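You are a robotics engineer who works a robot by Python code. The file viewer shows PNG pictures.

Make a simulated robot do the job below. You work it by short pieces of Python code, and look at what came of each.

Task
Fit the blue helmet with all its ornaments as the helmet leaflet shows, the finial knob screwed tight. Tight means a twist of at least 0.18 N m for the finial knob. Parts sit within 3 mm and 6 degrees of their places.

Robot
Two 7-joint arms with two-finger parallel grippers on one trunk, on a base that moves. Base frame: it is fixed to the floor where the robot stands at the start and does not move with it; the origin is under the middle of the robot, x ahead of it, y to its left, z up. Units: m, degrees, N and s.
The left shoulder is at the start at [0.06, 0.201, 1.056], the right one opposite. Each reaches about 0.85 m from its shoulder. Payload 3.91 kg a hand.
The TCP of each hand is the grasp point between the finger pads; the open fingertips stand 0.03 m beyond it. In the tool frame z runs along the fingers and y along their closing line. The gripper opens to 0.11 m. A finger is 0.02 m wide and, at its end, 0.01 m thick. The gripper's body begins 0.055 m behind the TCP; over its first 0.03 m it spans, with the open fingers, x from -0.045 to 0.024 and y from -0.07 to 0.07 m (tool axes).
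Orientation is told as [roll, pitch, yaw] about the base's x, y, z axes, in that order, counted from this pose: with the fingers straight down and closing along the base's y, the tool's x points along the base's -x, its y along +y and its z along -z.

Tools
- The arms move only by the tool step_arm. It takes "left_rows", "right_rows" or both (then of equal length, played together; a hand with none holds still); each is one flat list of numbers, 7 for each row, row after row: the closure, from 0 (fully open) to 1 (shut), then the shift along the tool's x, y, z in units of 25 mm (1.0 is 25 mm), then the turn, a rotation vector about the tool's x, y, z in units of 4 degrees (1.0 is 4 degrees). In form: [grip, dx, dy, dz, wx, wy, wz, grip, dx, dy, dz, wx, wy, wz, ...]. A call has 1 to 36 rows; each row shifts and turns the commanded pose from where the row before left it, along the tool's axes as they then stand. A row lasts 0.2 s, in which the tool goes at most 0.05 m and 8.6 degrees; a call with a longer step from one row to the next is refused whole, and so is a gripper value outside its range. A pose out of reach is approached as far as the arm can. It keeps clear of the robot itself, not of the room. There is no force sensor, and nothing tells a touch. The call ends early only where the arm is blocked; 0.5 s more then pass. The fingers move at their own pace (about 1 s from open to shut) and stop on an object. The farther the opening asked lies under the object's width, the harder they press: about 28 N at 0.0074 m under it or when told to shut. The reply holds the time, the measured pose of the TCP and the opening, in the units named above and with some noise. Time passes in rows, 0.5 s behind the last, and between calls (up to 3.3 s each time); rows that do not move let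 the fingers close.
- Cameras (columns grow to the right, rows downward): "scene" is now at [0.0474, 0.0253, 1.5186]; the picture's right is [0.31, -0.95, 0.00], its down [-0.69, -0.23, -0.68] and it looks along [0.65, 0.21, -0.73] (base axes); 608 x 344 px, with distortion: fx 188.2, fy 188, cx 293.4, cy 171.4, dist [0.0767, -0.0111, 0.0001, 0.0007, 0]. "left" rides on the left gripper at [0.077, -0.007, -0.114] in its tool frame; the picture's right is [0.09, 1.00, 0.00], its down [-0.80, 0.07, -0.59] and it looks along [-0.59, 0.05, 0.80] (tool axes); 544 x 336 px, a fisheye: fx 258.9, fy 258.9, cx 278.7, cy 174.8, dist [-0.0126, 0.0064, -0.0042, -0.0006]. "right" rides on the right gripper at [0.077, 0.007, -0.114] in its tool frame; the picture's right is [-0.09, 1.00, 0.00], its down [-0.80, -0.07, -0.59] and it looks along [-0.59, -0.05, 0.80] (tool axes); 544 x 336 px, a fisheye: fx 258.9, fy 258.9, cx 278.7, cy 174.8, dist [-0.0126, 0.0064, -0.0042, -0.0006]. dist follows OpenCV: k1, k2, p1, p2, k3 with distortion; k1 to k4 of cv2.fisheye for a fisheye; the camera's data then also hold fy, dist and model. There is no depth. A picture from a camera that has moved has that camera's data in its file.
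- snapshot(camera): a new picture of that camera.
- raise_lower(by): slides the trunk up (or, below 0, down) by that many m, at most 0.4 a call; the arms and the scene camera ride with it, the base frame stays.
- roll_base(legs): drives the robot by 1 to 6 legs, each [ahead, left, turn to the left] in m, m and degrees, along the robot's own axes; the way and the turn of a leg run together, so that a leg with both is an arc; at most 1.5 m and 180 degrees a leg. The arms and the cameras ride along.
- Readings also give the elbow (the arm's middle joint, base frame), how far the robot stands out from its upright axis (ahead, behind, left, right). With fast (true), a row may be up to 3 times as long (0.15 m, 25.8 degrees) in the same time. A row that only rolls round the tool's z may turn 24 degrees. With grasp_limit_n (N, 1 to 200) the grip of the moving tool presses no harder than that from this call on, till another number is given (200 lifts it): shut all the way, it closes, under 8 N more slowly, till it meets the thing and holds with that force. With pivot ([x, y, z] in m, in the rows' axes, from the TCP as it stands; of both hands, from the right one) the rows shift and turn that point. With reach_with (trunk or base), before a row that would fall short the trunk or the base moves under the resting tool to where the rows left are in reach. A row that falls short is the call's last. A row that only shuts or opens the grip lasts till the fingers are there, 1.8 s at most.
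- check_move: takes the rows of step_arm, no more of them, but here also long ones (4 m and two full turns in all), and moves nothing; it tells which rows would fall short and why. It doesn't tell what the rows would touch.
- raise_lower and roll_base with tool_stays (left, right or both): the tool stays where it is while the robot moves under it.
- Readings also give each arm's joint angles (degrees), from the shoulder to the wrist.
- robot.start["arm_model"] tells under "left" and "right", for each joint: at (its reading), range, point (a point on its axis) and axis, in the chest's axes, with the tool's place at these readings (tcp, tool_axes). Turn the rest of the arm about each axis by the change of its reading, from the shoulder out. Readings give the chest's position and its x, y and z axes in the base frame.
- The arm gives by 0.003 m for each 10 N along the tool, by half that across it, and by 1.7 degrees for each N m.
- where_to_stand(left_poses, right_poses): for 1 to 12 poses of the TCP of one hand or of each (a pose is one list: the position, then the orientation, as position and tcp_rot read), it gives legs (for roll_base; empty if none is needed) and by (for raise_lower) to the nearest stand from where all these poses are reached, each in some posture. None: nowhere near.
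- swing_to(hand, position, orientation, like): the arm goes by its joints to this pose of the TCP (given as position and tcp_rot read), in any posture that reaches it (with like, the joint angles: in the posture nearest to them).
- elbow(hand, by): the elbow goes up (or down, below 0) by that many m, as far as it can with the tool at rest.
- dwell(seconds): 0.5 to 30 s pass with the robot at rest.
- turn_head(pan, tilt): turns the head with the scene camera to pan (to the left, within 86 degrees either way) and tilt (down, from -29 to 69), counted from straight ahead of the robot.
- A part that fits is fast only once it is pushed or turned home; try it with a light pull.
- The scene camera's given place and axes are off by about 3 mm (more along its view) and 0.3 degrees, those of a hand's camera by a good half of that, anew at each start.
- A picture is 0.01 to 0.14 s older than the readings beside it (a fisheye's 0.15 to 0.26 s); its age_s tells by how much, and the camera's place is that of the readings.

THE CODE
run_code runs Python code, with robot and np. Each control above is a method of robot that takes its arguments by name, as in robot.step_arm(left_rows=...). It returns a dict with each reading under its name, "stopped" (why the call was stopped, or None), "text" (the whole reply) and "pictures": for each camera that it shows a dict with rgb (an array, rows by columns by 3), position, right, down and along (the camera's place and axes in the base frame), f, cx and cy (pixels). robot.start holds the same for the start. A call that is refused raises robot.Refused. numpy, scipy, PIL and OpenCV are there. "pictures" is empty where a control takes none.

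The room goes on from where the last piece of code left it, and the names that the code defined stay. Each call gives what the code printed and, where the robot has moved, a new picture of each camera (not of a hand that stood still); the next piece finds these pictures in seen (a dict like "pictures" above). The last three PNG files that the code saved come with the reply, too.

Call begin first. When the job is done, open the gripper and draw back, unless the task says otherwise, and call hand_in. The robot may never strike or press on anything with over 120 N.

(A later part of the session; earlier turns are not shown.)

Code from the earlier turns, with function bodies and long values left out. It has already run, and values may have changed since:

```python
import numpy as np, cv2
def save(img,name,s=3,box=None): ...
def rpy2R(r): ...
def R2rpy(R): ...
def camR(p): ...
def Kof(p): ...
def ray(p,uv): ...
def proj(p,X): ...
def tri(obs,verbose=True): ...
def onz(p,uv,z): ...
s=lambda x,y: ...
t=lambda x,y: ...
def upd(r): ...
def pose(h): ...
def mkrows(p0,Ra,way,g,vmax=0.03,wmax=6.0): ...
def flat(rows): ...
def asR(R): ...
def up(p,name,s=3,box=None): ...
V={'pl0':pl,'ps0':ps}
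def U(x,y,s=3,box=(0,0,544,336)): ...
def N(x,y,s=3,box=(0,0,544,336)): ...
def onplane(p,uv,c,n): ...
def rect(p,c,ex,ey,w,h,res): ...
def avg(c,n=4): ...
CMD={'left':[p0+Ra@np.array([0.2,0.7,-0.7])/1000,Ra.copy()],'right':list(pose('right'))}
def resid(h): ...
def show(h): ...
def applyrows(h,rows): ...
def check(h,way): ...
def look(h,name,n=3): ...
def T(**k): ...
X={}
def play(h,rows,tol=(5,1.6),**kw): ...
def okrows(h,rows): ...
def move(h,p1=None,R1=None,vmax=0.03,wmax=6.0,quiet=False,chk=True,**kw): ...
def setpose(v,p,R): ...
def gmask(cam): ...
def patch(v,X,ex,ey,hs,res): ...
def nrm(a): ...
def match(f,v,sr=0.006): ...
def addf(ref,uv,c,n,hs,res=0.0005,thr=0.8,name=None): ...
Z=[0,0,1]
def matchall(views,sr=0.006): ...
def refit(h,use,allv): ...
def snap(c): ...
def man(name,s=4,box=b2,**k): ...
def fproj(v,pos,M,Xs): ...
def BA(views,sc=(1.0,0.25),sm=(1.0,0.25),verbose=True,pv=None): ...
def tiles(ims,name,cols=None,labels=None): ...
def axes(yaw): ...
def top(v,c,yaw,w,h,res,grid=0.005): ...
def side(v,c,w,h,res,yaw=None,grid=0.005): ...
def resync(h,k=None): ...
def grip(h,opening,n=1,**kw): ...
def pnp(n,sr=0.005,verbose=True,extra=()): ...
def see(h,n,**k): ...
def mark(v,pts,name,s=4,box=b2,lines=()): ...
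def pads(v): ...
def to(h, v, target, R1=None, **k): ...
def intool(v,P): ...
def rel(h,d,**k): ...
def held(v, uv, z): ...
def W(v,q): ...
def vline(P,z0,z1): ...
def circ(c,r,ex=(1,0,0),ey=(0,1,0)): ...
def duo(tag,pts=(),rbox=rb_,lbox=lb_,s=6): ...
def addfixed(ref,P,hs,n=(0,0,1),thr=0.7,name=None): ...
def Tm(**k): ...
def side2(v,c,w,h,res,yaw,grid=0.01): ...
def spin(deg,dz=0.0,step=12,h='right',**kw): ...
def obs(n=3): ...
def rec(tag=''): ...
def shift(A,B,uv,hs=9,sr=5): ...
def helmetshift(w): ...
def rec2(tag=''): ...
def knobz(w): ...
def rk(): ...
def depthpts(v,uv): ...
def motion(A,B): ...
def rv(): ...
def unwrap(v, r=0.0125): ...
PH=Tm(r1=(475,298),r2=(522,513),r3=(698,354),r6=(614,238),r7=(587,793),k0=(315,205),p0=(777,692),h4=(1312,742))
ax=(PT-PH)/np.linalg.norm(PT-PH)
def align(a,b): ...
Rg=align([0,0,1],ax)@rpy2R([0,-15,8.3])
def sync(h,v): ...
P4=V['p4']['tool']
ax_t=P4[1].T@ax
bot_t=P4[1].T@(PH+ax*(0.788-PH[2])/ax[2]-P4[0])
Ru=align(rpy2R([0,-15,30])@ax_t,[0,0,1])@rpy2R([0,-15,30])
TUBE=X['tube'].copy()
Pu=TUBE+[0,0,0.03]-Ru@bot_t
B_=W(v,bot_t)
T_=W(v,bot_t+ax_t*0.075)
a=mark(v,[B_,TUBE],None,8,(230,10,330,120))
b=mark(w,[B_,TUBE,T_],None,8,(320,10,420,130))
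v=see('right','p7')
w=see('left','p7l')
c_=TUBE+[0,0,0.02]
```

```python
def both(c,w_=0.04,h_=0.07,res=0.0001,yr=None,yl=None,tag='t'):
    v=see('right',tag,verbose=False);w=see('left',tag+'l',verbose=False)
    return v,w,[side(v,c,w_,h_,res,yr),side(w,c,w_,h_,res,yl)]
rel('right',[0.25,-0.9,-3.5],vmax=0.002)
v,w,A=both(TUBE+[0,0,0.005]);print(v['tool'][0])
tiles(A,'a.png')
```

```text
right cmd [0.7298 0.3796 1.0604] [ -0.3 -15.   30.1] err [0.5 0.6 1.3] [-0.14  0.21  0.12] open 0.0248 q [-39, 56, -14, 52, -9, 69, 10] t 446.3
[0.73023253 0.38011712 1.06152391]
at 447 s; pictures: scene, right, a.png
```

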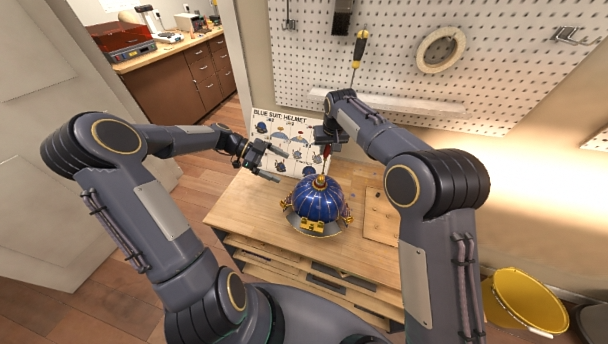

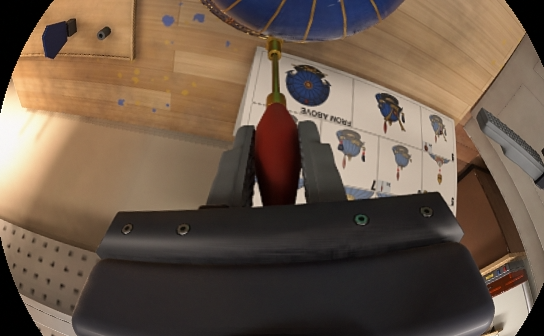

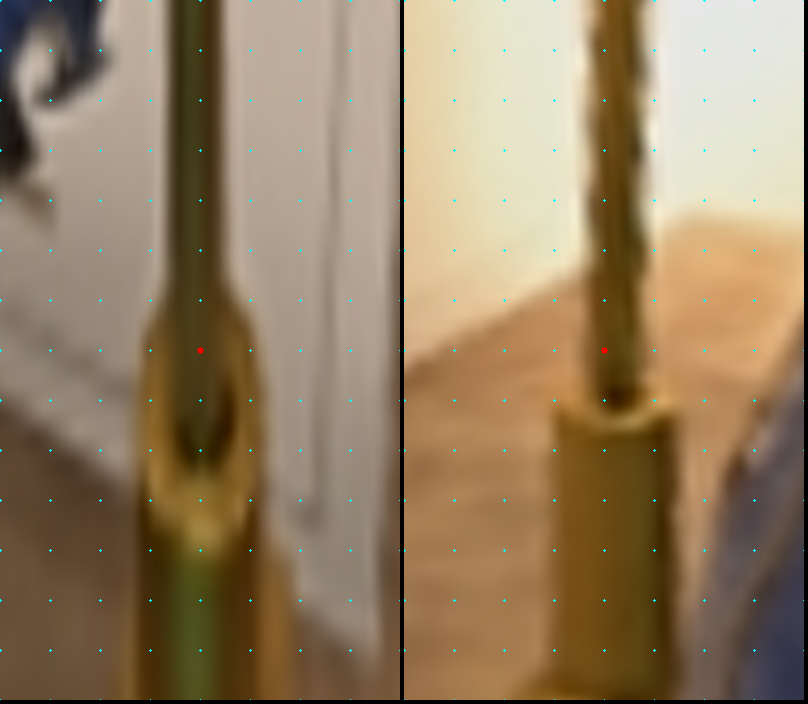

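```python
Vref=v
def step_in(d,uv,ref,tag='',hs=8):
    rel('right',d,vmax=0.002,quiet=True)
    v=see('right','t',verbose=False)
    s_=shift(ref,v,uv,hs)
    print(tag,'cmd z',round(CMD['right'][0][2],4),'true',np.round(v['tool'][0],4),'true-cmd',np.round((v['tool'][0]-CMD['right'][0])*1000,1),'in-hand shift px',np.round(s_,2))
    return v,s_
for d in ([0.25,-0.4,-6],[0,0,-10],[0,0,-8]):
    v,s_=step_in(d,(276,100),Vref,hs=6)
    if np.abs(s_).max()>1.0: break
v,w,A=both(TUBE+[0,0,0.015],h_=0.11,res=0.000125)
tiles(A,'a.png')
```

```text
cmd z 1.0544 true [0.7307 0.3793 1.0554] true-cmd [0.7 0.1 1. ] in-hand shift px [-0.08  0.11]
 cmd z 1.0444 true [0.7309 0.3793 1.0456] true-cmd [0.8 0.1 1.2] in-hand shift px [-0.08  0.13]
 cmd z 1.0364 true [0.7311 0.3795 1.0382] true-cmd [1.1 0.2 1.8] in-hand shift px [-0.07  0.13]
at 453 s; pictures: scene, right, a.png
```

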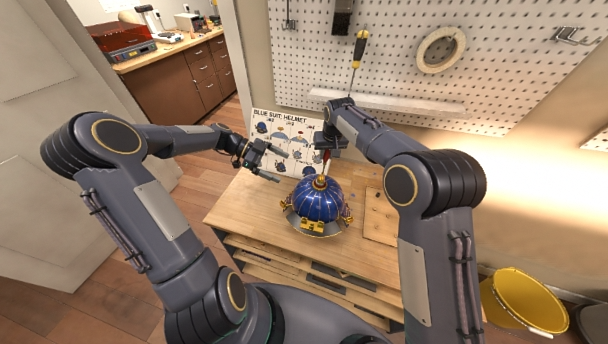

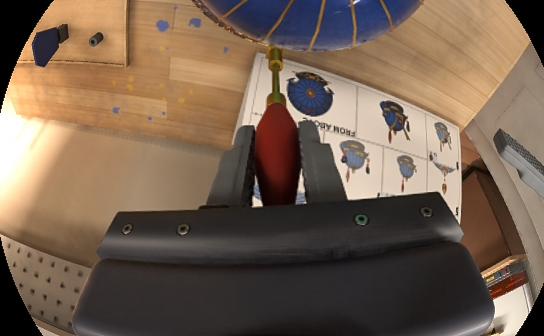

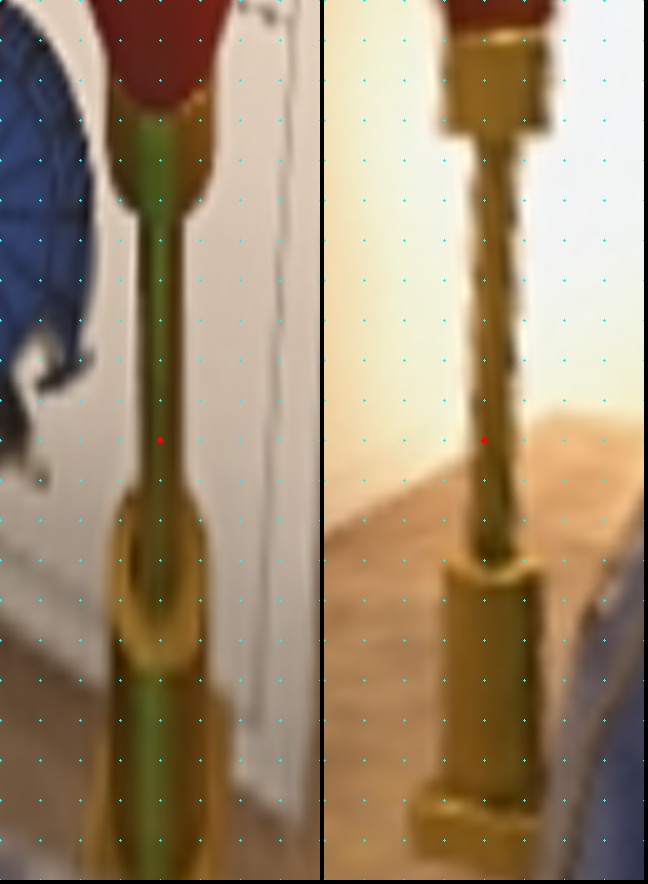

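```python
def collarz():
    w=obs();im=side(w,TUBE+[0,0,0.05],0.04,0.05,0.0001,grid=None).astype(float)
    b=im[:,np.r_[160:175,255:270],2].mean(1);g=np.gradient(cv2.GaussianBlur(b[:,None],(1,0),0,sigmaY=4)[:,0])
    return round(TUBE[2]+0.075-g.argmax()*0.0001,4)
z0=collarz();c0=CMD['right'][0][2];print(z0)
for i in range(7):
    v,s_=step_in([0,0,-2.5 if i<2 else -1.5],(276,100),Vref,hs=6);z=collarz();short=((c0-CMD['right'][0][2])-(z0-z))*1000;print('   collar',z,'short by',round(short,1))
    if short>2.2: break
```

```text
0.976
 cmd z 1.0339 true [0.7313 0.3796 1.0356] true-cmd [1.2 0.4 1.7] in-hand shift px [-0.09  0.3 ]
   collar 0.9732 short by -0.3
 cmd z 1.0314 true [0.7304 0.3788 1.0336] true-cmd [ 0.3 -0.5  2.2] in-hand shift px [-0.07  0.12]
   collar 0.9712 short by 0.2
 cmd z 1.0299 true [0.7304 0.3791 1.0325] true-cmd [ 0.4 -0.2  2.6] in-hand shift px [-0.09  0.16]
   collar 0.9699 short by 0.4
 cmd z 1.0284 true [0.7306 0.3791 1.0324] true-cmd [ 0.5 -0.1  3.9] in-hand shift px [-0.09  0.16]
   collar 0.9699 short by 1.9
clock: 458.0
left_position: [0.5855, 0.5115, 1.0488]
left_tcp_rot: [-0.1, -65.0, -76.0]
left_opening: 0.11
left_joint angles: [39.5, 28.3, 21.9, 92.5, 35.2, 74.5, -118.2]
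left_elbow: [0.277, 0.6412, 1.3013]
right_position: [0.7307, 0.3798, 1.0326]
right_tcp_rot: [0.0, -14.9, 30.1]
right_opening: 0.0248
right_joint angles: [-38.0, 56.4, -13.6, 55.4, -8.8, 64.2, 9.7]
right_elbow: [0.443, 0.156, 1.2945]
right joints allow a turn about the tool's z of: [180.0, -200.0]
trunk travel left (down, up): [-0.5, 0.09]
robot x, y, heading: [0.1506, 0.222, 7.8]
stands out: [0.627, 0.287, 0.47, 0.297]
chest position: [0.1513, 0.2229, 1.0551]
chest axes: [[0.9907, 0.1363, -0.0017], [-0.1363, 0.9907, -0.0013], [0.0015, 0.0015, 1.0]]
head pan, tilt: [18.2, 46.9]
STOPPED/OFF None [0.64752911 0.56554881 5.66673002] [0.1624309  0.26621266 0.09976073]
Traceback (most recent call last):
  File "code78", line 4, in step_in
    rel('right',d,vmax=0.002,quiet=True)
    ~~~^^^^^^^^^^^^^^^^^^^^^^^^^^^^^^^^^
  File "code33", line 2, in rel
    def rel(h,d,**k): return move(h,CMD[h][0]+np.array(d)/1000,None,**k)
                             ~~~~^^^^^^^^^^^^^^^^^^^^^^^^^^^^^^^^^^^^^^^
  File "code19", line 32, in move
    r=play(h,mkrows(p,R,[(p1,R1)],GRIP[h],vmax,wmax),**kw)
  File "code19", line 17, in play
    print(r['text']);print('STOPPED/OFF',r['stopped'],e,w);raise RuntimeError('stopped or off')
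                                                           ^^^^^^^^^^^^^^^^^^^^^^^^^^^^^^^^^^^^
RuntimeError: stopped or off
at 458 s; pictures: scene, right
```

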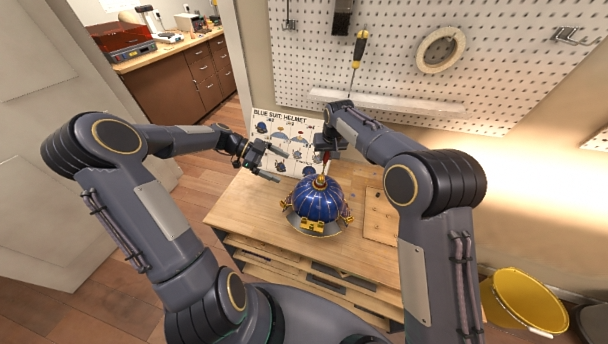

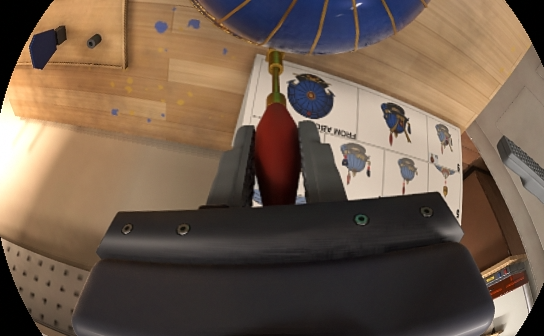

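```python
def probe(dz):
    rel('right',[0,0,dz],vmax=0.001,quiet=True,tol=(12,2));upd(robot.dwell(seconds=0.5));z=collarz()
    print('cmd z',round(CMD['right'][0][2],4),'collar',z,'short by',round(((c0-CMD['right'][0][2])-(z0-z))*1000,1),np.round(resid('right')[0],1),np.round(shift(Vref,avg('right',2),(276,100),6),2),helmetshift(obs()))
for dz in (0,-2,2,2,1.5,1.5): probe(dz)
```

```text
cmd z 1.0269 collar 0.9698 short by 3.3 [0.7 0.6 5.7] [-0.07  0.16] [ 0.14  0.12  0.06 -0.06  0.11 -0.06]
cmd z 1.0249 collar 0.9694 short by 4.9 [0.7 0.8 7.6] [-0.04  0.14] [ 0.19  0.13  0.08 -0.03  0.16 -0.08]
cmd z 1.0269 collar 0.9694 short by 2.9 [0.9 0.2 5.8] [-0.08  0.14] [ 0.18  0.04  0.09 -0.06  0.2  -0.13]
cmd z 1.0289 collar 0.9695 short by 1.0 [ 0.7 -0.   3.8] [-0.08  0.14] [ 0.06 -0.06 -0.02 -0.13  0.11 -0.13]
cmd z 1.0304 collar 0.9697 short by -0.3 [1.1 0.2 2.3] [-0.09  0.14] [ 0.05 -0.05 -0.04 -0.11  0.09 -0.11]
cmd z 1.0319 collar 0.9705 short by -1.0 [ 0.9 -0.3  0.7] [-0.09  0.15] [ 0.02 -0.04 -0.06 -0.11  0.04 -0.08]
at 464 s; pictures: scene
```

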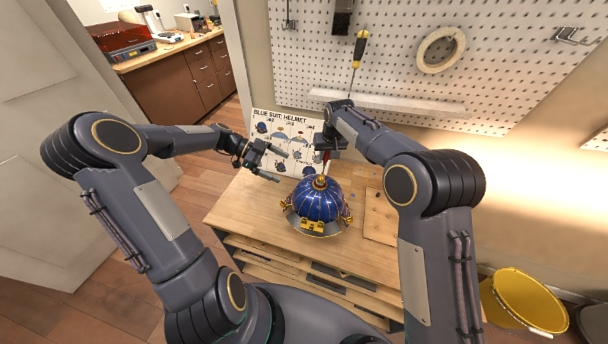

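```python
for dz in (1.5,-3.0,-1.5): probe(dz)
grip('right',0.045,4,tol=(12,2))
upd(robot.dwell(seconds=0.5));print(collarz())
v=see('right','p8');sync('right',v)
rel('right',[0,0,85],vmax=0.015)
v,w,A=both(TUBE+[0,0,0.06],h_=0.2,w_=0.06,res=0.00022);print(collarz())
tiles(A,'a.png')
```

```text
cmd z 1.0334 collar 0.9719 short by -1.1 [1.7 1.  1.1] [-0.08  0.15] [ 0.03  0.03 -0.06 -0.1   0.05 -0.05]
cmd z 1.0304 collar 0.97 short by -0.0 [ 1.8 -0.4  1.5] [-0.08  0.13] [ 0.03  0.07 -0.08 -0.1   0.03 -0.02]
cmd z 1.0289 collar 0.9696 short by 1.1 [ 1.5 -0.6  2.9] [-0.08  0.14] [ 0.17  0.1   0.08 -0.04  0.16 -0.09]
right opening 0.0448
0.97
p8 n 14 med 0.1 tool [0.7305 0.3789 1.0294] -cmd [ 0.42 -0.31  0.47  0.19  0.04  0.17] -meas [ 0.37  0.63  0.2   0.15 -0.04  0.12] sd [0.32 0.38 0.33]
right cmd [0.7305 0.3789 1.1144] [ -0.1 -15.1  30.2] err [-1.4 -0.4  0.5] [-0.15  0.04 -0.12] open 0.0448 q [-39, 55, -13, 43, -9, 78, 9] t 472.0
0.9702
at 473 s; pictures: scene, right, a.png
```

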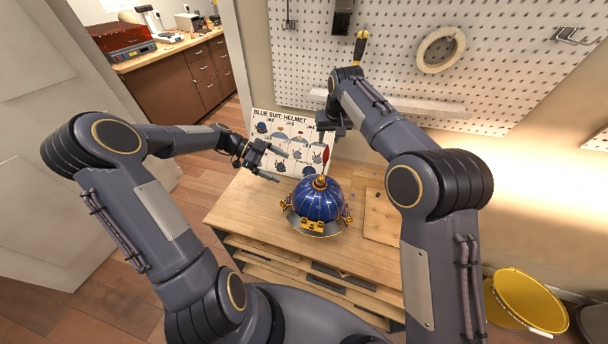

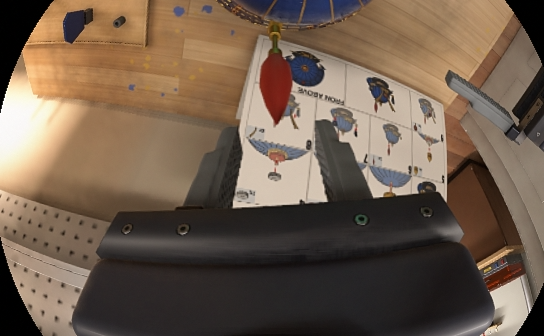

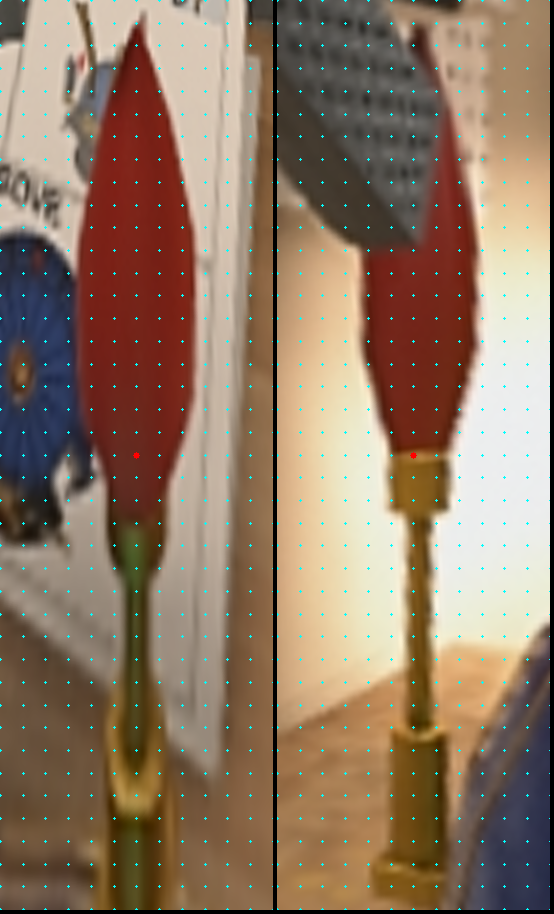

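```python
rel('right',[-5,-3,18],vmax=0.01)
move('right',[0.74,0.24,1.13],[0,-20,20])
W1=np.array([0.8285,0.066,0.845]);Rw=rpy2R([0,-20,8.3])
move('right',W1+[-0.04,0,0.16],Rw)
grip('right',0.03,3)
v=see('right','w0');sync('right',v)
move('right',W1+[0,0,0.045]-Rw[:,2]*0.016,Rw,vmax=0.02)
v=see('right','w1')
mark(v,[W1,[0.8285,0.066,0.804]],'a.png',7,(190,10,370,180),pads(v))
```

```text
right cmd [0.7255 0.3759 1.1324] [ -0.1 -15.1  30.2] err [0.4 0.1 0.3] [-0.15  0.04 -0.12] open 0.0448 q [-40, 54, -13, 41, -9, 81, 8] t 473.8
right cmd [0.74 0.24 1.13] [  0. -20.  20.] err [ 0.1 -1.   1.6] [-0.01  0.31 -0.27] open 0.0448 q [-35, 36, -18, 67, -12, 66, 10] t 475.2
right cmd [0.7885 0.066  1.005 ] [ -0.  -20.    8.3] err [-0.2  0.4  2.5] [-0.15  0.38 -0.23] open 0.0448 q [-16, 37, -23, 79, -8, 46, 0] t 477.3
right opening 0.03
w0 n 10 med 0.09 tool [0.7885 0.0656 1.0072] -cmd [-0.01 -0.39  2.17 -0.16  0.07 -0.14] -meas [ 0.29 -0.29 -0.43 -0.02 -0.21  0.1 ] sd [0.45 0.39 0.5 ]
right cmd [0.8231 0.0652 0.905 ] [  0.  -20.    8.3] err [-0.2 -1.7 -0.2] [-0.09 -0.01 -0.23] open 0.03 q [-8, 50, -20, 75, -5, 35, -2] t 481.6
w1 n 9 med 0.12 tool [0.8231 0.0633 0.9044] -cmd [ 0.06 -1.92 -0.59 -0.14 -0.03 -0.13] -meas [ 0.15 -0.3  -0.46 -0.04 -0.02  0.1 ] sd [0.33 0.34 0.38]
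at 482 s; pictures: scene, right, a.png
```

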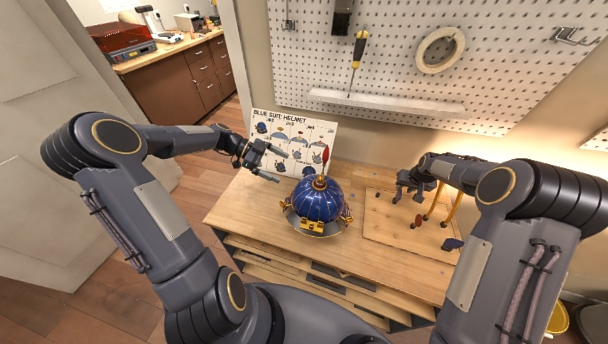

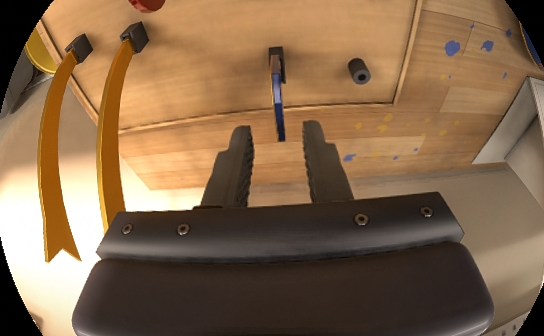

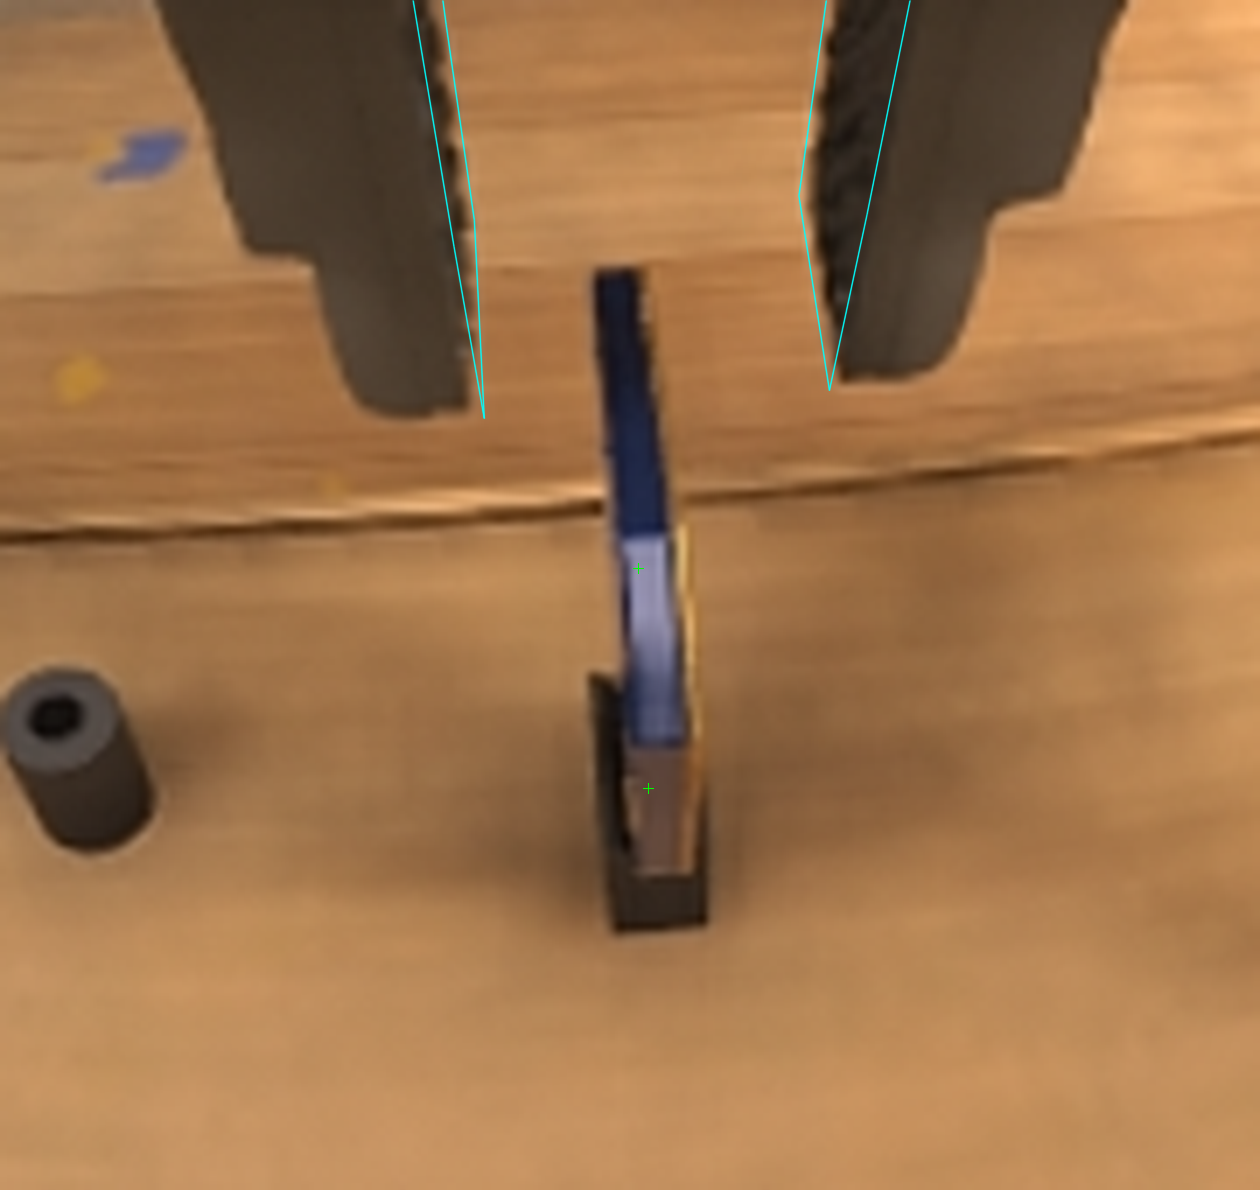

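```python
bx=(190,10,370,180);f8,l8=axes(8.3)
for uv,z in [((618,270),0.8675),((645,538),0.8675),((658,743),0.855),((660,874),0.808),((660,930),0.7875)]:
    q=onz(v,U(*uv,7,bx),z);print(np.round(q,4),np.round([(q-W1)@f8*1000,(q-W1)@l8*1000],1))
tiles([side2(V[n],[0.8285,0.0655,0.83],0.08,0.11,0.0002,98.3) for n in ('r4','r7','l3')],'a.png')
```

```text
[0.8478 0.0685 0.8675] [19.5 -0.3]
[0.8133 0.0639 0.8675] [-15.3   0.1]
[0.8008 0.0624 0.855 ] [-28.    0.5]
[0.8145 0.0638 0.808 ] [-14.2  -0.2]
[0.8182 0.0643 0.7875] [-10.4  -0.2]
at 482 s; pictures: a.png
```

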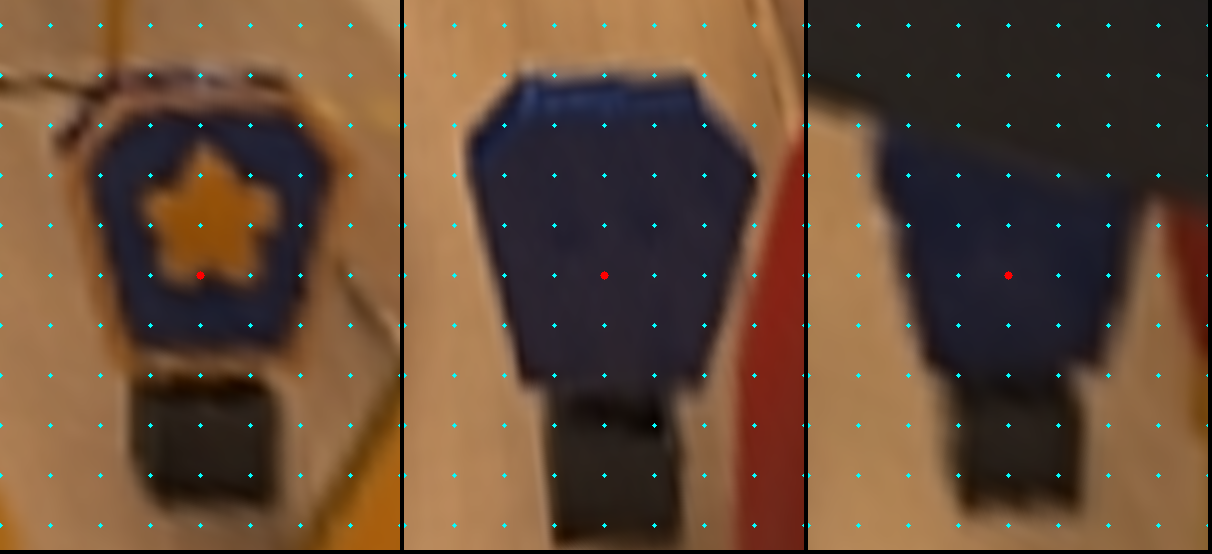

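```python
def goto(h,P,R=None,tag='t',tol=0.0006,n=2,vmax=0.01,v=None):
    # reach P by picture-based location, with small corrections
    if v is None: move(h,P,R,vmax=vmax,quiet=True)
    else: to(h,v,P,R,vmax=vmax,quiet=True)
    v=see(h,tag)
    for i in range(n):
        if np.linalg.norm(P-v['tool'][0])<tol: break
        to(h,v,P,quiet=True);v=see(h,tag)
    return v
W1=np.array([0.830,0.0662,0.845])
v=goto('right',W1-Rw[:,2]*0.016,tag='w2',v=v,tol=0.0008);print(intool(v,W1))
a=mark(v,[W1],None,4,(190,10,370,210),pads(v))
grip('right',0.014,4)
grip('right',0.0,grasp_limit_n=22)
v=see('right','w3');b=mark(v,[W1],None,4,(190,10,370,210),pads(v))
tiles([a,b],'a.png')
```

```text
w2 n 7 med 0.15 tool [0.824  0.0654 0.8603] -cmd [-0.54 -1.94 -0.34 -0.12 -0.02 -0.18] -meas [ 0.68 -1.01 -0.91 -0.03 -0.01  0.05] sd [0.36 0.44 0.45]
[-4.800e-01 -1.000e-02  1.644e+01]
right opening 0.0138
right opening 0.0041
w3 n 8 med 0.16 tool [0.8245 0.066  0.8601] -cmd [-0.01 -1.29 -0.57 -0.08  0.04 -0.03] -meas [ 0.61 -0.77 -0.34 -0.06 -0.06 -0.03] sd [0.29 0.31 0.34]
at 487 s; pictures: scene, right, a.png
```

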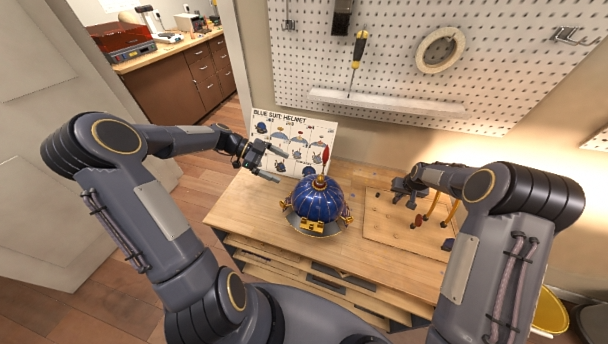

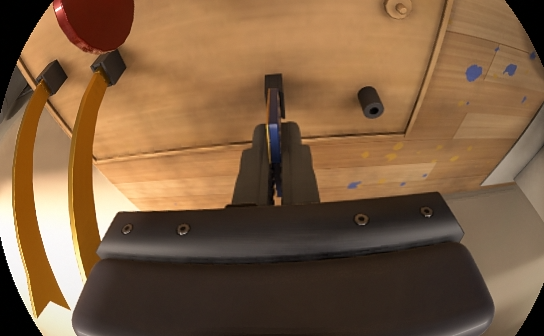

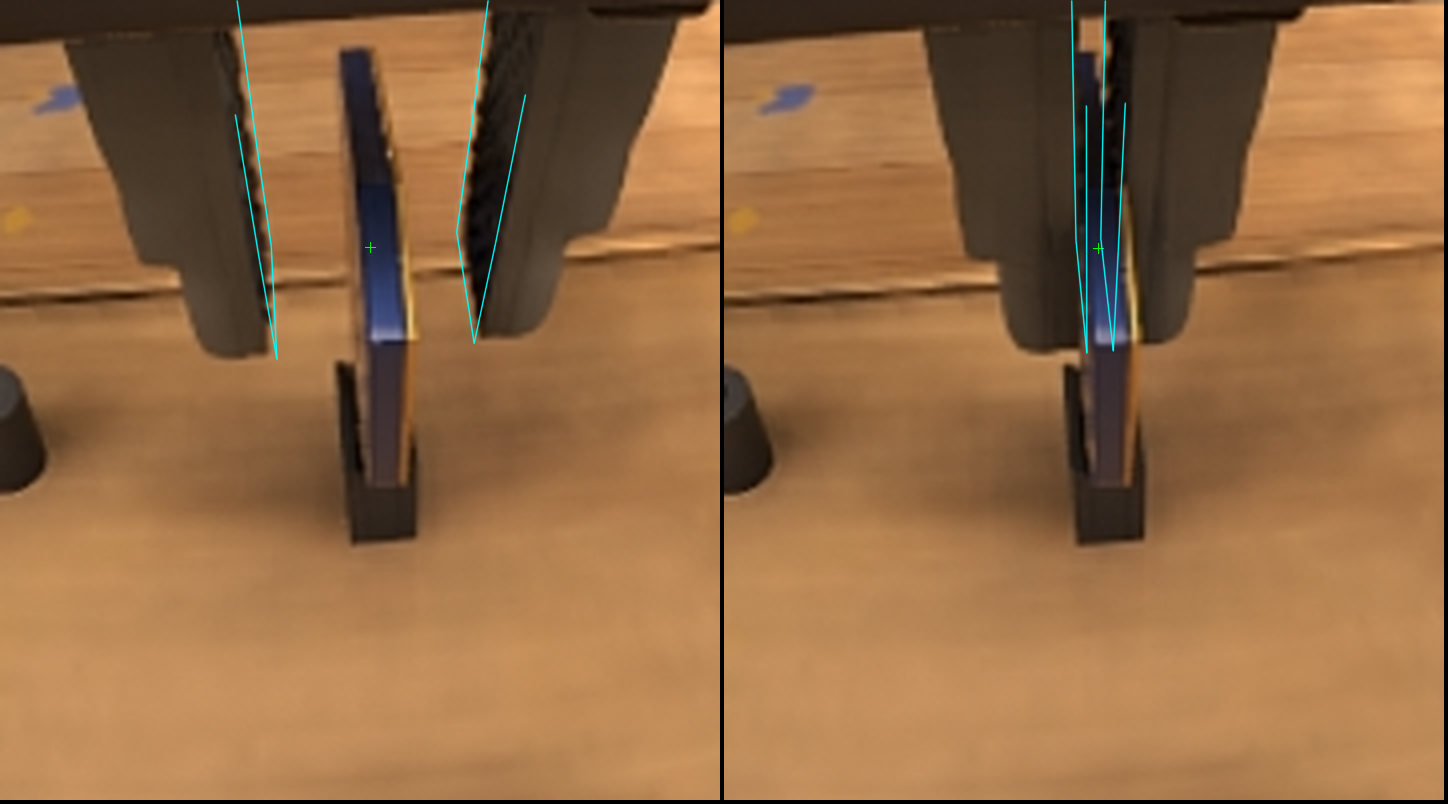

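```python
G_=V['w3']['tool']
rel('right',[0,0,30],vmax=0.005)
v=see('right','w4');a=mark(v,[],None,6,(220,30,330,170))
move('right',[0.76,0.08,1.03],vmax=0.025)
move('left',[0.56,0.58,1.10],[0,-65,-76])
check('left',[([0.42,0.52,1.10],[0,-65,-76])])
move('left',[0.42,0.52,1.10],[0,-65,-76])
check('right',[([0.55,0.18,1.12],[0,-20,8.3]),([0.44,0.38,1.09],[0,-20,12])])
tiles([a],'a.png')
```

```text
right cmd [0.8245 0.0673 0.8906] [  0.  -20.    8.3] err [-1.1  0.1 -1. ] [-0.11  0.09 -0.13] open 0.004 q [-8, 51, -20, 75, -5, 34, -2] t 488.9
w4 n 9 med 0.13 tool [0.8245 0.0663 0.8891] -cmd [ 0.02 -1.02 -1.56 -0.16 -0.02 -0.1 ] -meas [ 1.14 -1.09 -0.14 -0.05 -0.1   0.04] sd [0.34 0.33 0.38]
right cmd [0.76 0.08 1.03] [  0.  -20.    8.3] err [-1.4 -0.8  0. ] [-0.01  0.1  -0.1 ] open 0.004 q [-21, 32, -24, 85, -10, 46, 4] t 491.3
left cmd [0.56 0.58 1.1 ] [  0. -65. -76.] err [ 1.4 -0.  -0.1] [-0.01  0.04 -0.09] open 0.11 q [45, 24, 20, 83, 34, 89, -116] t 492.6
every row is in reach
left cmd [0.42 0.52 1.1 ] [  0. -65. -76.] err [ 0.2 -1.2  0.6] [-0.08 -0.11  0.08] open 0.11 q [55, 1, 16, 114, 37, 92, -132] t 494.2
every row is in reach
at 494 s; pictures: scene, right, left, a.png
```

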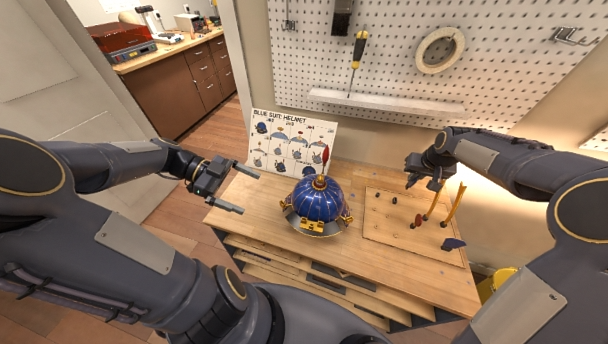

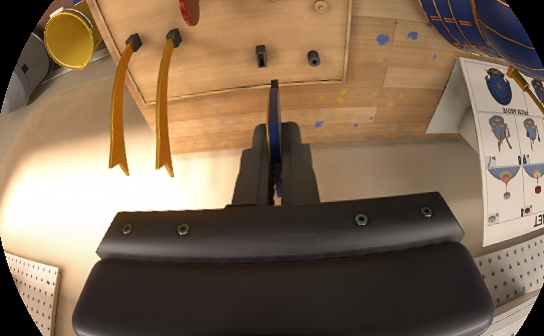

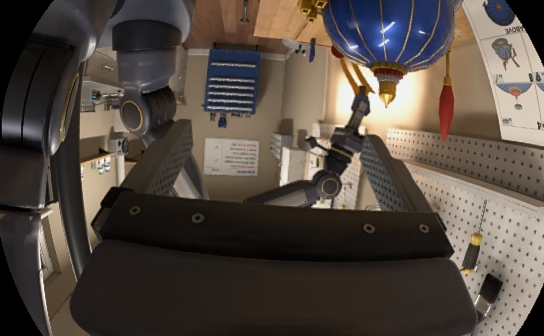

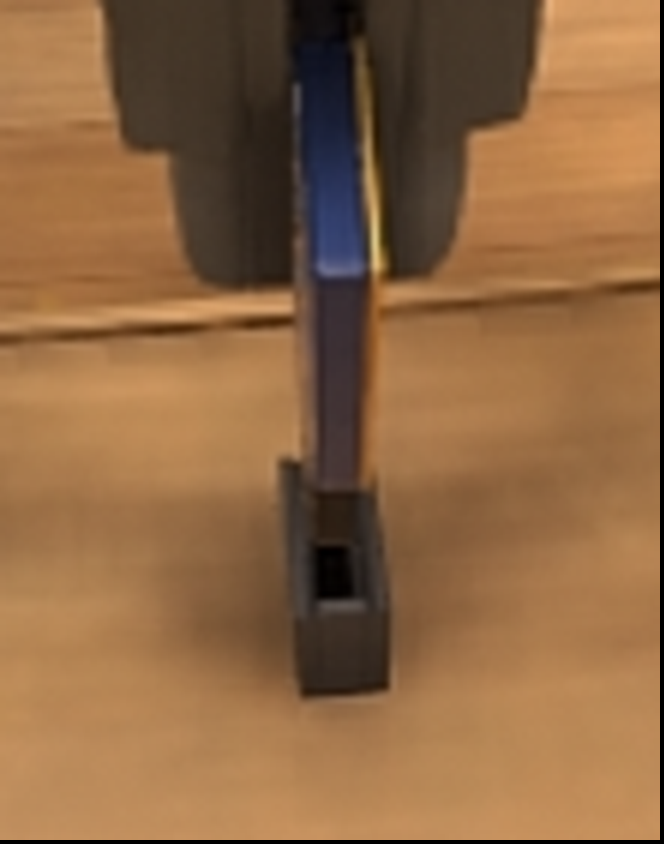

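```python
move('right',[0.58,0.16,1.11],[0,-20,8.3])
move('right',[0.45,0.385,1.11],[0,-20,14])
v=see('right','w5');w=see('left','w5l')
print(v['tool'],w['tool'][0])
def face(w,v,c_t,w_,h_,res,grid=0.01):
    # rectify on the held plate's plane (tool y = 0), upright, +forward to the right
    p,R=v['tool'];yv=R[:,1];fw=np.cross(yv,[0,0,1]);fw/=np.linalg.norm(fw);dn=np.cross(yv,fw)
    im=rect(w,W(v,c_t),fw,dn,w_,h_,res).copy()
    for x in np.arange(-int(w_/2/grid),int(w_/2/grid)+1):
        for y in np.arange(-int(h_/2/grid),int(h_/2/grid)+1):
            cv2.circle(im,(int(round((x*grid+w_/2)/res)),int(round((y*grid+h_/2)/res))),2 if (x or y) else 4,(0,255,255) if (x or y) else (255,0,0),-1)
    return im
tang_t=G_[1].T@(np.array([0.830,0.0662,0.789])-G_[0]);print(tang_t)
def fingers(v):
    p,R=v['tool'];o=v['open']/2+0.010
    return [[p+R@np.array(q) for q in [(0.01,o,-0.0),(0.01,o,0.03),(-0.01,o,0.03),(-0.01,o,0.0)]]]
a=face(w,v,tang_t,0.10,0.20,0.0002)
b=mark(w,[W(v,tang_t)],None,9,(230,70,330,180),fingers(v))
tiles([a,b],'a.png')
```

```text
right cmd [0.58 0.16 1.11] [  0.  -20.    8.3] err [-0.3  0.1 -0.2] [-0.01  0.1  -0.1 ] open 0.004 q [-51, 8, -24, 108, -27, 58, 37] t 496.3
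right cmd [0.45  0.385 1.11 ] [  0. -20.  14.] err [-1.5 -1.   1.5] [-0.05  0.19 -0.1 ] open 0.004 q [-73, 29, -13, 94, -22, 64, 63] t 498.6
w5 n 10 med 0.08 tool [0.4494 0.3852 1.1117] -cmd [-0.6   0.25  1.72 -0.    0.02 -0.06] -meas [ 0.6   1.45  0.22  0.04 -0.17  0.04] sd [0.35 0.4  0.37]
w5l n 1 med 0.04 tool [0.4199 0.5194 1.1003] -cmd [-0.08 -0.6   0.32 -0.09  0.05 -0.11] -meas [-0.08  0.2  -0.28  0.02  0.03 -0.02] sd [0.54 0.56 0.54]
(array([0.4494027 , 0.38524661, 1.11172195]), array([[-9.12128729e-01, -2.40925771e-01,  3.31626227e-01],
       [-2.26414841e-01,  9.70543545e-01,  8.23501536e-02],
       [-3.41697968e-01,  2.88415516e-05, -9.39809820e-01]])) [0.41991745 0.51940074 1.10031635]
[ 0.01912082 -0.00053601  0.06865444]
at 500 s; pictures: scene, right, a.png
```

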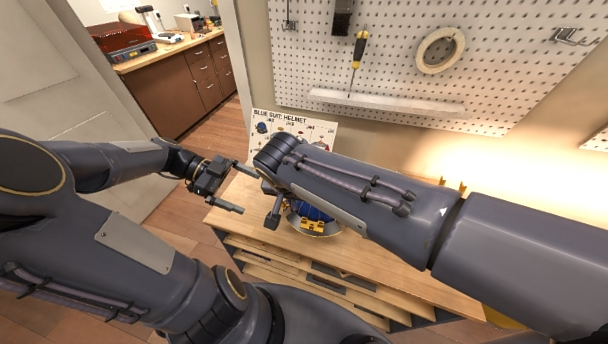

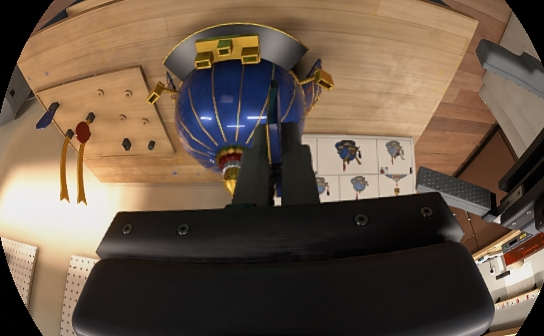

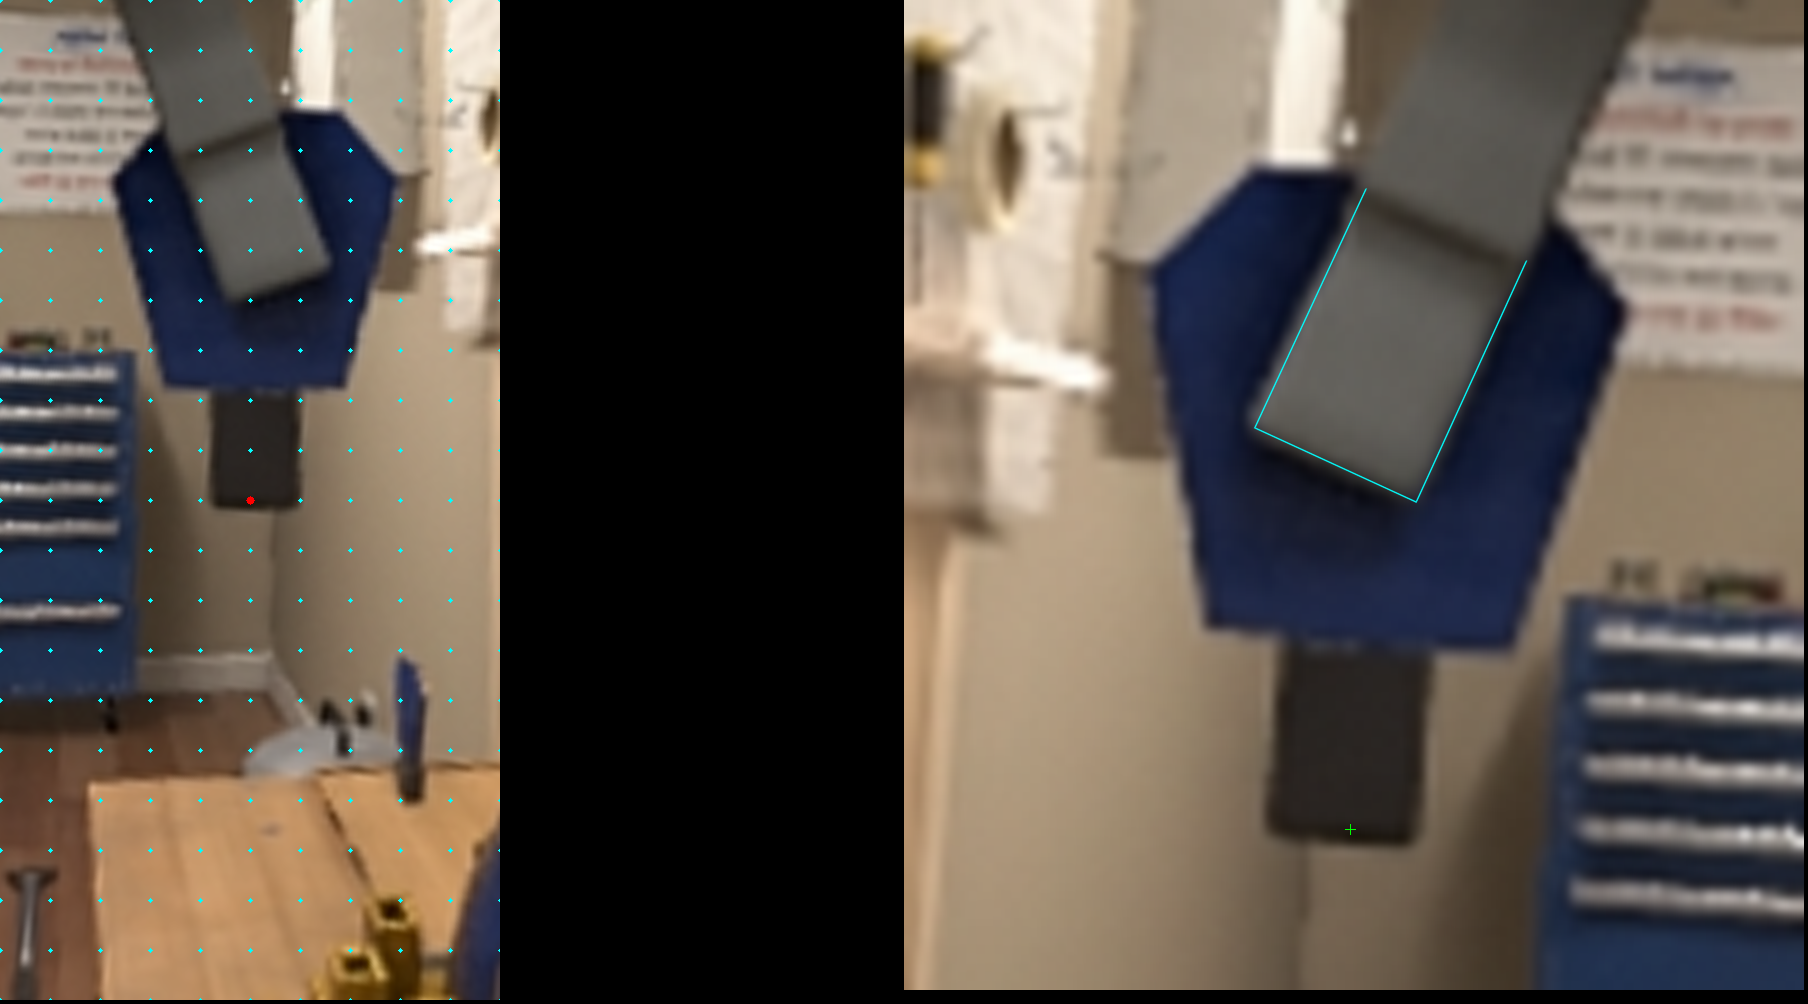

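```python
def fix_t(v,c_t,fw_mm,dn_mm):
    p,R=v['tool'];yv=R[:,1];fw=np.cross(yv,[0,0,1]);fw/=np.linalg.norm(fw);dn=np.cross(yv,fw)
    return c_t+R.T@(fw*fw_mm+dn*dn_mm)/1000
tang_t=fix_t(v,tang_t,0.9,1.4);tang_t[1]=0;print(tang_t)
HY=11.15;fH,lH=axes(HY)
SWR=np.array([0.5891,0.2240,0.9025]);SWL=np.array([0.5403,0.4714,0.9022])
Rs=rpy2R([0,-20,HY+35-90])
sync('right',v)
move('right',[0.54,0.24,1.09],[0,-20,-20])
move('right',SWR+[0,0,0.06]-Rs@tang_t,Rs,vmax=0.02)
v=see('right','w6')
move('right',SWR+[0,0,0.014]-Rs@tang_t,Rs,vmax=0.012)
v2=see('right','w7')
def box(c,fw,up_,w_,t_):
    sd=np.cross(up_,fw);return [c+fw*a*w_/2+sd*b*t_/2 for a,b in[(1,1),(1,-1),(-1,-1),(-1,1),(1,1)]]
def slotview(v,S,yaw,wS,wT,tT=0.004,bx=(240,30,310,130),s=9,tS=0.0075):
    fw=axes(yaw)[0];Tg=W(v,tang_t);fwT=np.cross(v['tool'][1][:,1],[0,0,1]);fwT/=np.linalg.norm(fwT)
    print('tang-socket fw,left,up',np.round([(Tg-S)@fw*1000,(Tg-S)@axes(yaw)[1]*1000,(Tg-S)[2]*1000],2))
    return [mark(v,[],None,s,bx),mark(v,[],None,s,bx,[box(S,fw,np.array(Z,float),wS,tS),box(Tg,fwT,np.array(Z,float),wT,tT)])]
tiles(slotview(v,SWR,HY-55,0.0205,0.018,s=6)+slotview(v2,SWR,HY-55,0.0205,0.018,s=6),'a.png')
```

```text
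[0.01875337 0.         0.0702777 ]
right cmd [0.54 0.24 1.09] [ -0. -20. -20.] err [ 1.  -0.8 -4.3] [0.1  0.28 0.3 ] open 0.004 q [-65, 22, -26, 104, -27, 64, 79] t 501.3
right cmd [0.5845 0.2284 1.035 ] [  0.  -20.  -43.8] err [0.  0.2 0.2] [ 0.2  -0.2   0.25] open 0.004 q [-60, 34, -31, 100, -23, 61, 95] t 502.5
w6 n 9 med 0.18 tool [0.5862 0.2285 1.0341] -cmd [ 1.69  0.05 -0.87  0.12 -0.13  0.22] -meas [ 1.76  0.3  -1.22 -0.01  0.    0.  ] sd [0.51 0.43 0.46]
right cmd [0.5845 0.2284 0.989 ] [ -0.  -20.  -43.8] err [-1.8 -0.3 -3.6] [ 0.14 -0.13  0.32] open 0.004 q [-59, 38, -31, 104, -23, 52, 97] t 504.1
w7 n 3 med 0.21 tool [0.5849 0.2277 0.9858] -cmd [ 0.4  -0.79 -3.16 -0.01 -0.07  0.22] -meas [ 2.07 -0.44  0.1  -0.14  0.06 -0.1 ] sd [0.44 0.54 0.5 ]
tang-socket fw,left,up [ 1.19  1.46 59.13]
tang-socket fw,left,up [ 0.91 -0.21 10.85]
at 505 s; pictures: scene, right, a.png
```

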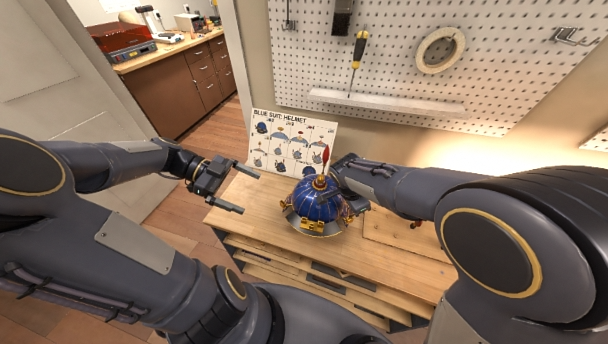

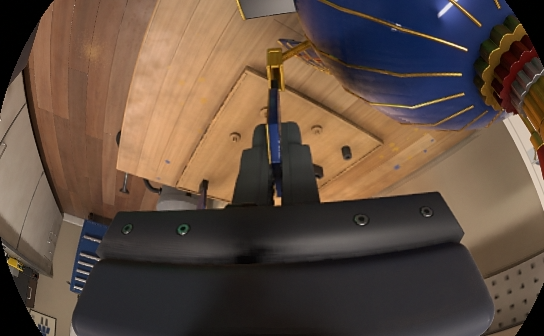

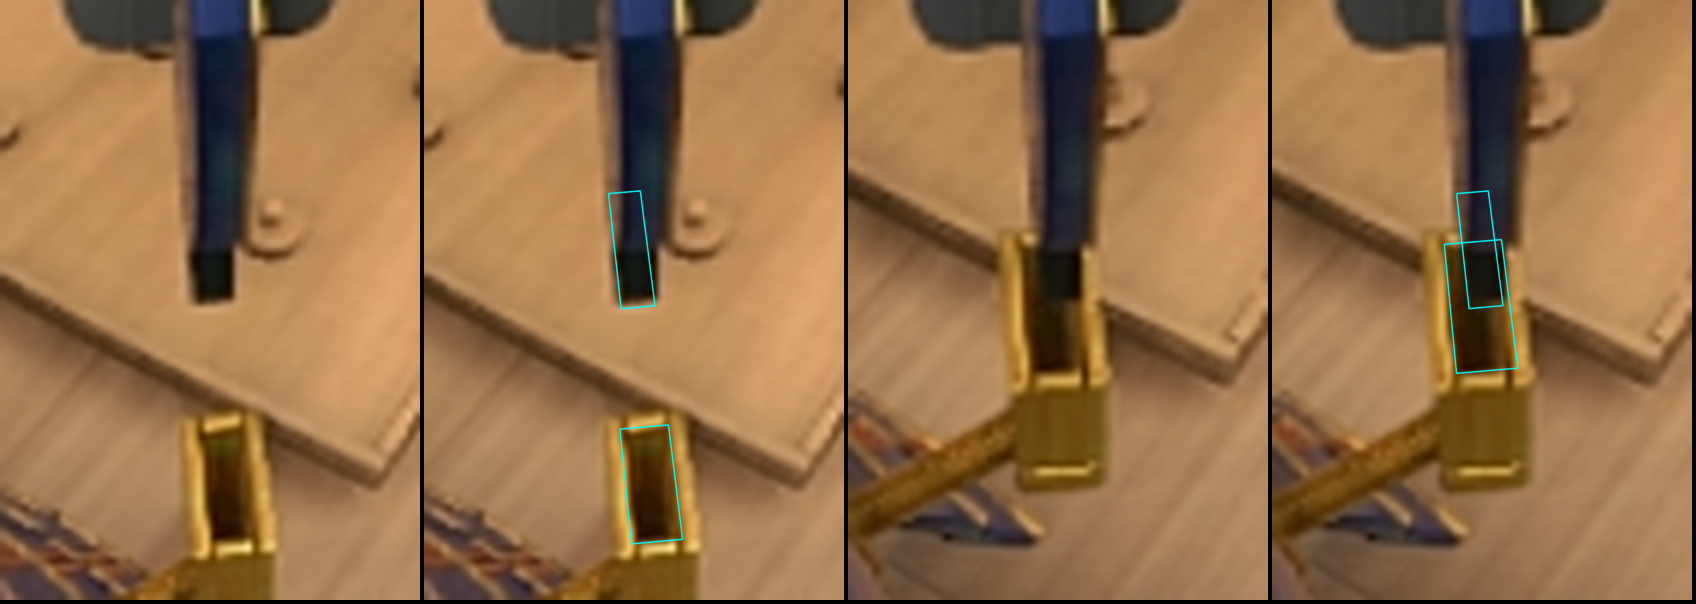

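```python
def relf(yaw,fw,lf,up_,**k):
    f_,l_=axes(yaw);return rel('right',f_*fw+l_*lf+np.array([0,0,up_]),**k)
tang_t=fix_t(v2,tang_t,0.5,0)
relf(HY-55,-1.3,0.3,-9,vmax=0.003)
v=see('right','w8')
tiles(slotview(v,SWR,HY-55,0.0205,0.018,0.005,bx=(250,40,300,110),s=12),'a.png')
```

```text
right cmd [0.5837 0.2296 0.98  ] [ -0.  -20.  -43.8] err [ 0.3  0.2 -2.9] [ 0.07 -0.06  0.28] open 0.004 q [-58, 40, -31, 104, -23, 51, 98] t 505.7
w8 n 3 med 0.16 tool [0.5846 0.2294 0.977 ] -cmd [ 0.82 -0.12 -2.95  0.06 -0.03  0.23] -meas [ 0.47 -0.36 -0.39 -0.07  0.1  -0.09] sd [0.41 0.48 0.53]
tang-socket fw,left,up [-0.15  0.9   2.05]
at 506 s; pictures: scene, right, a.png
```

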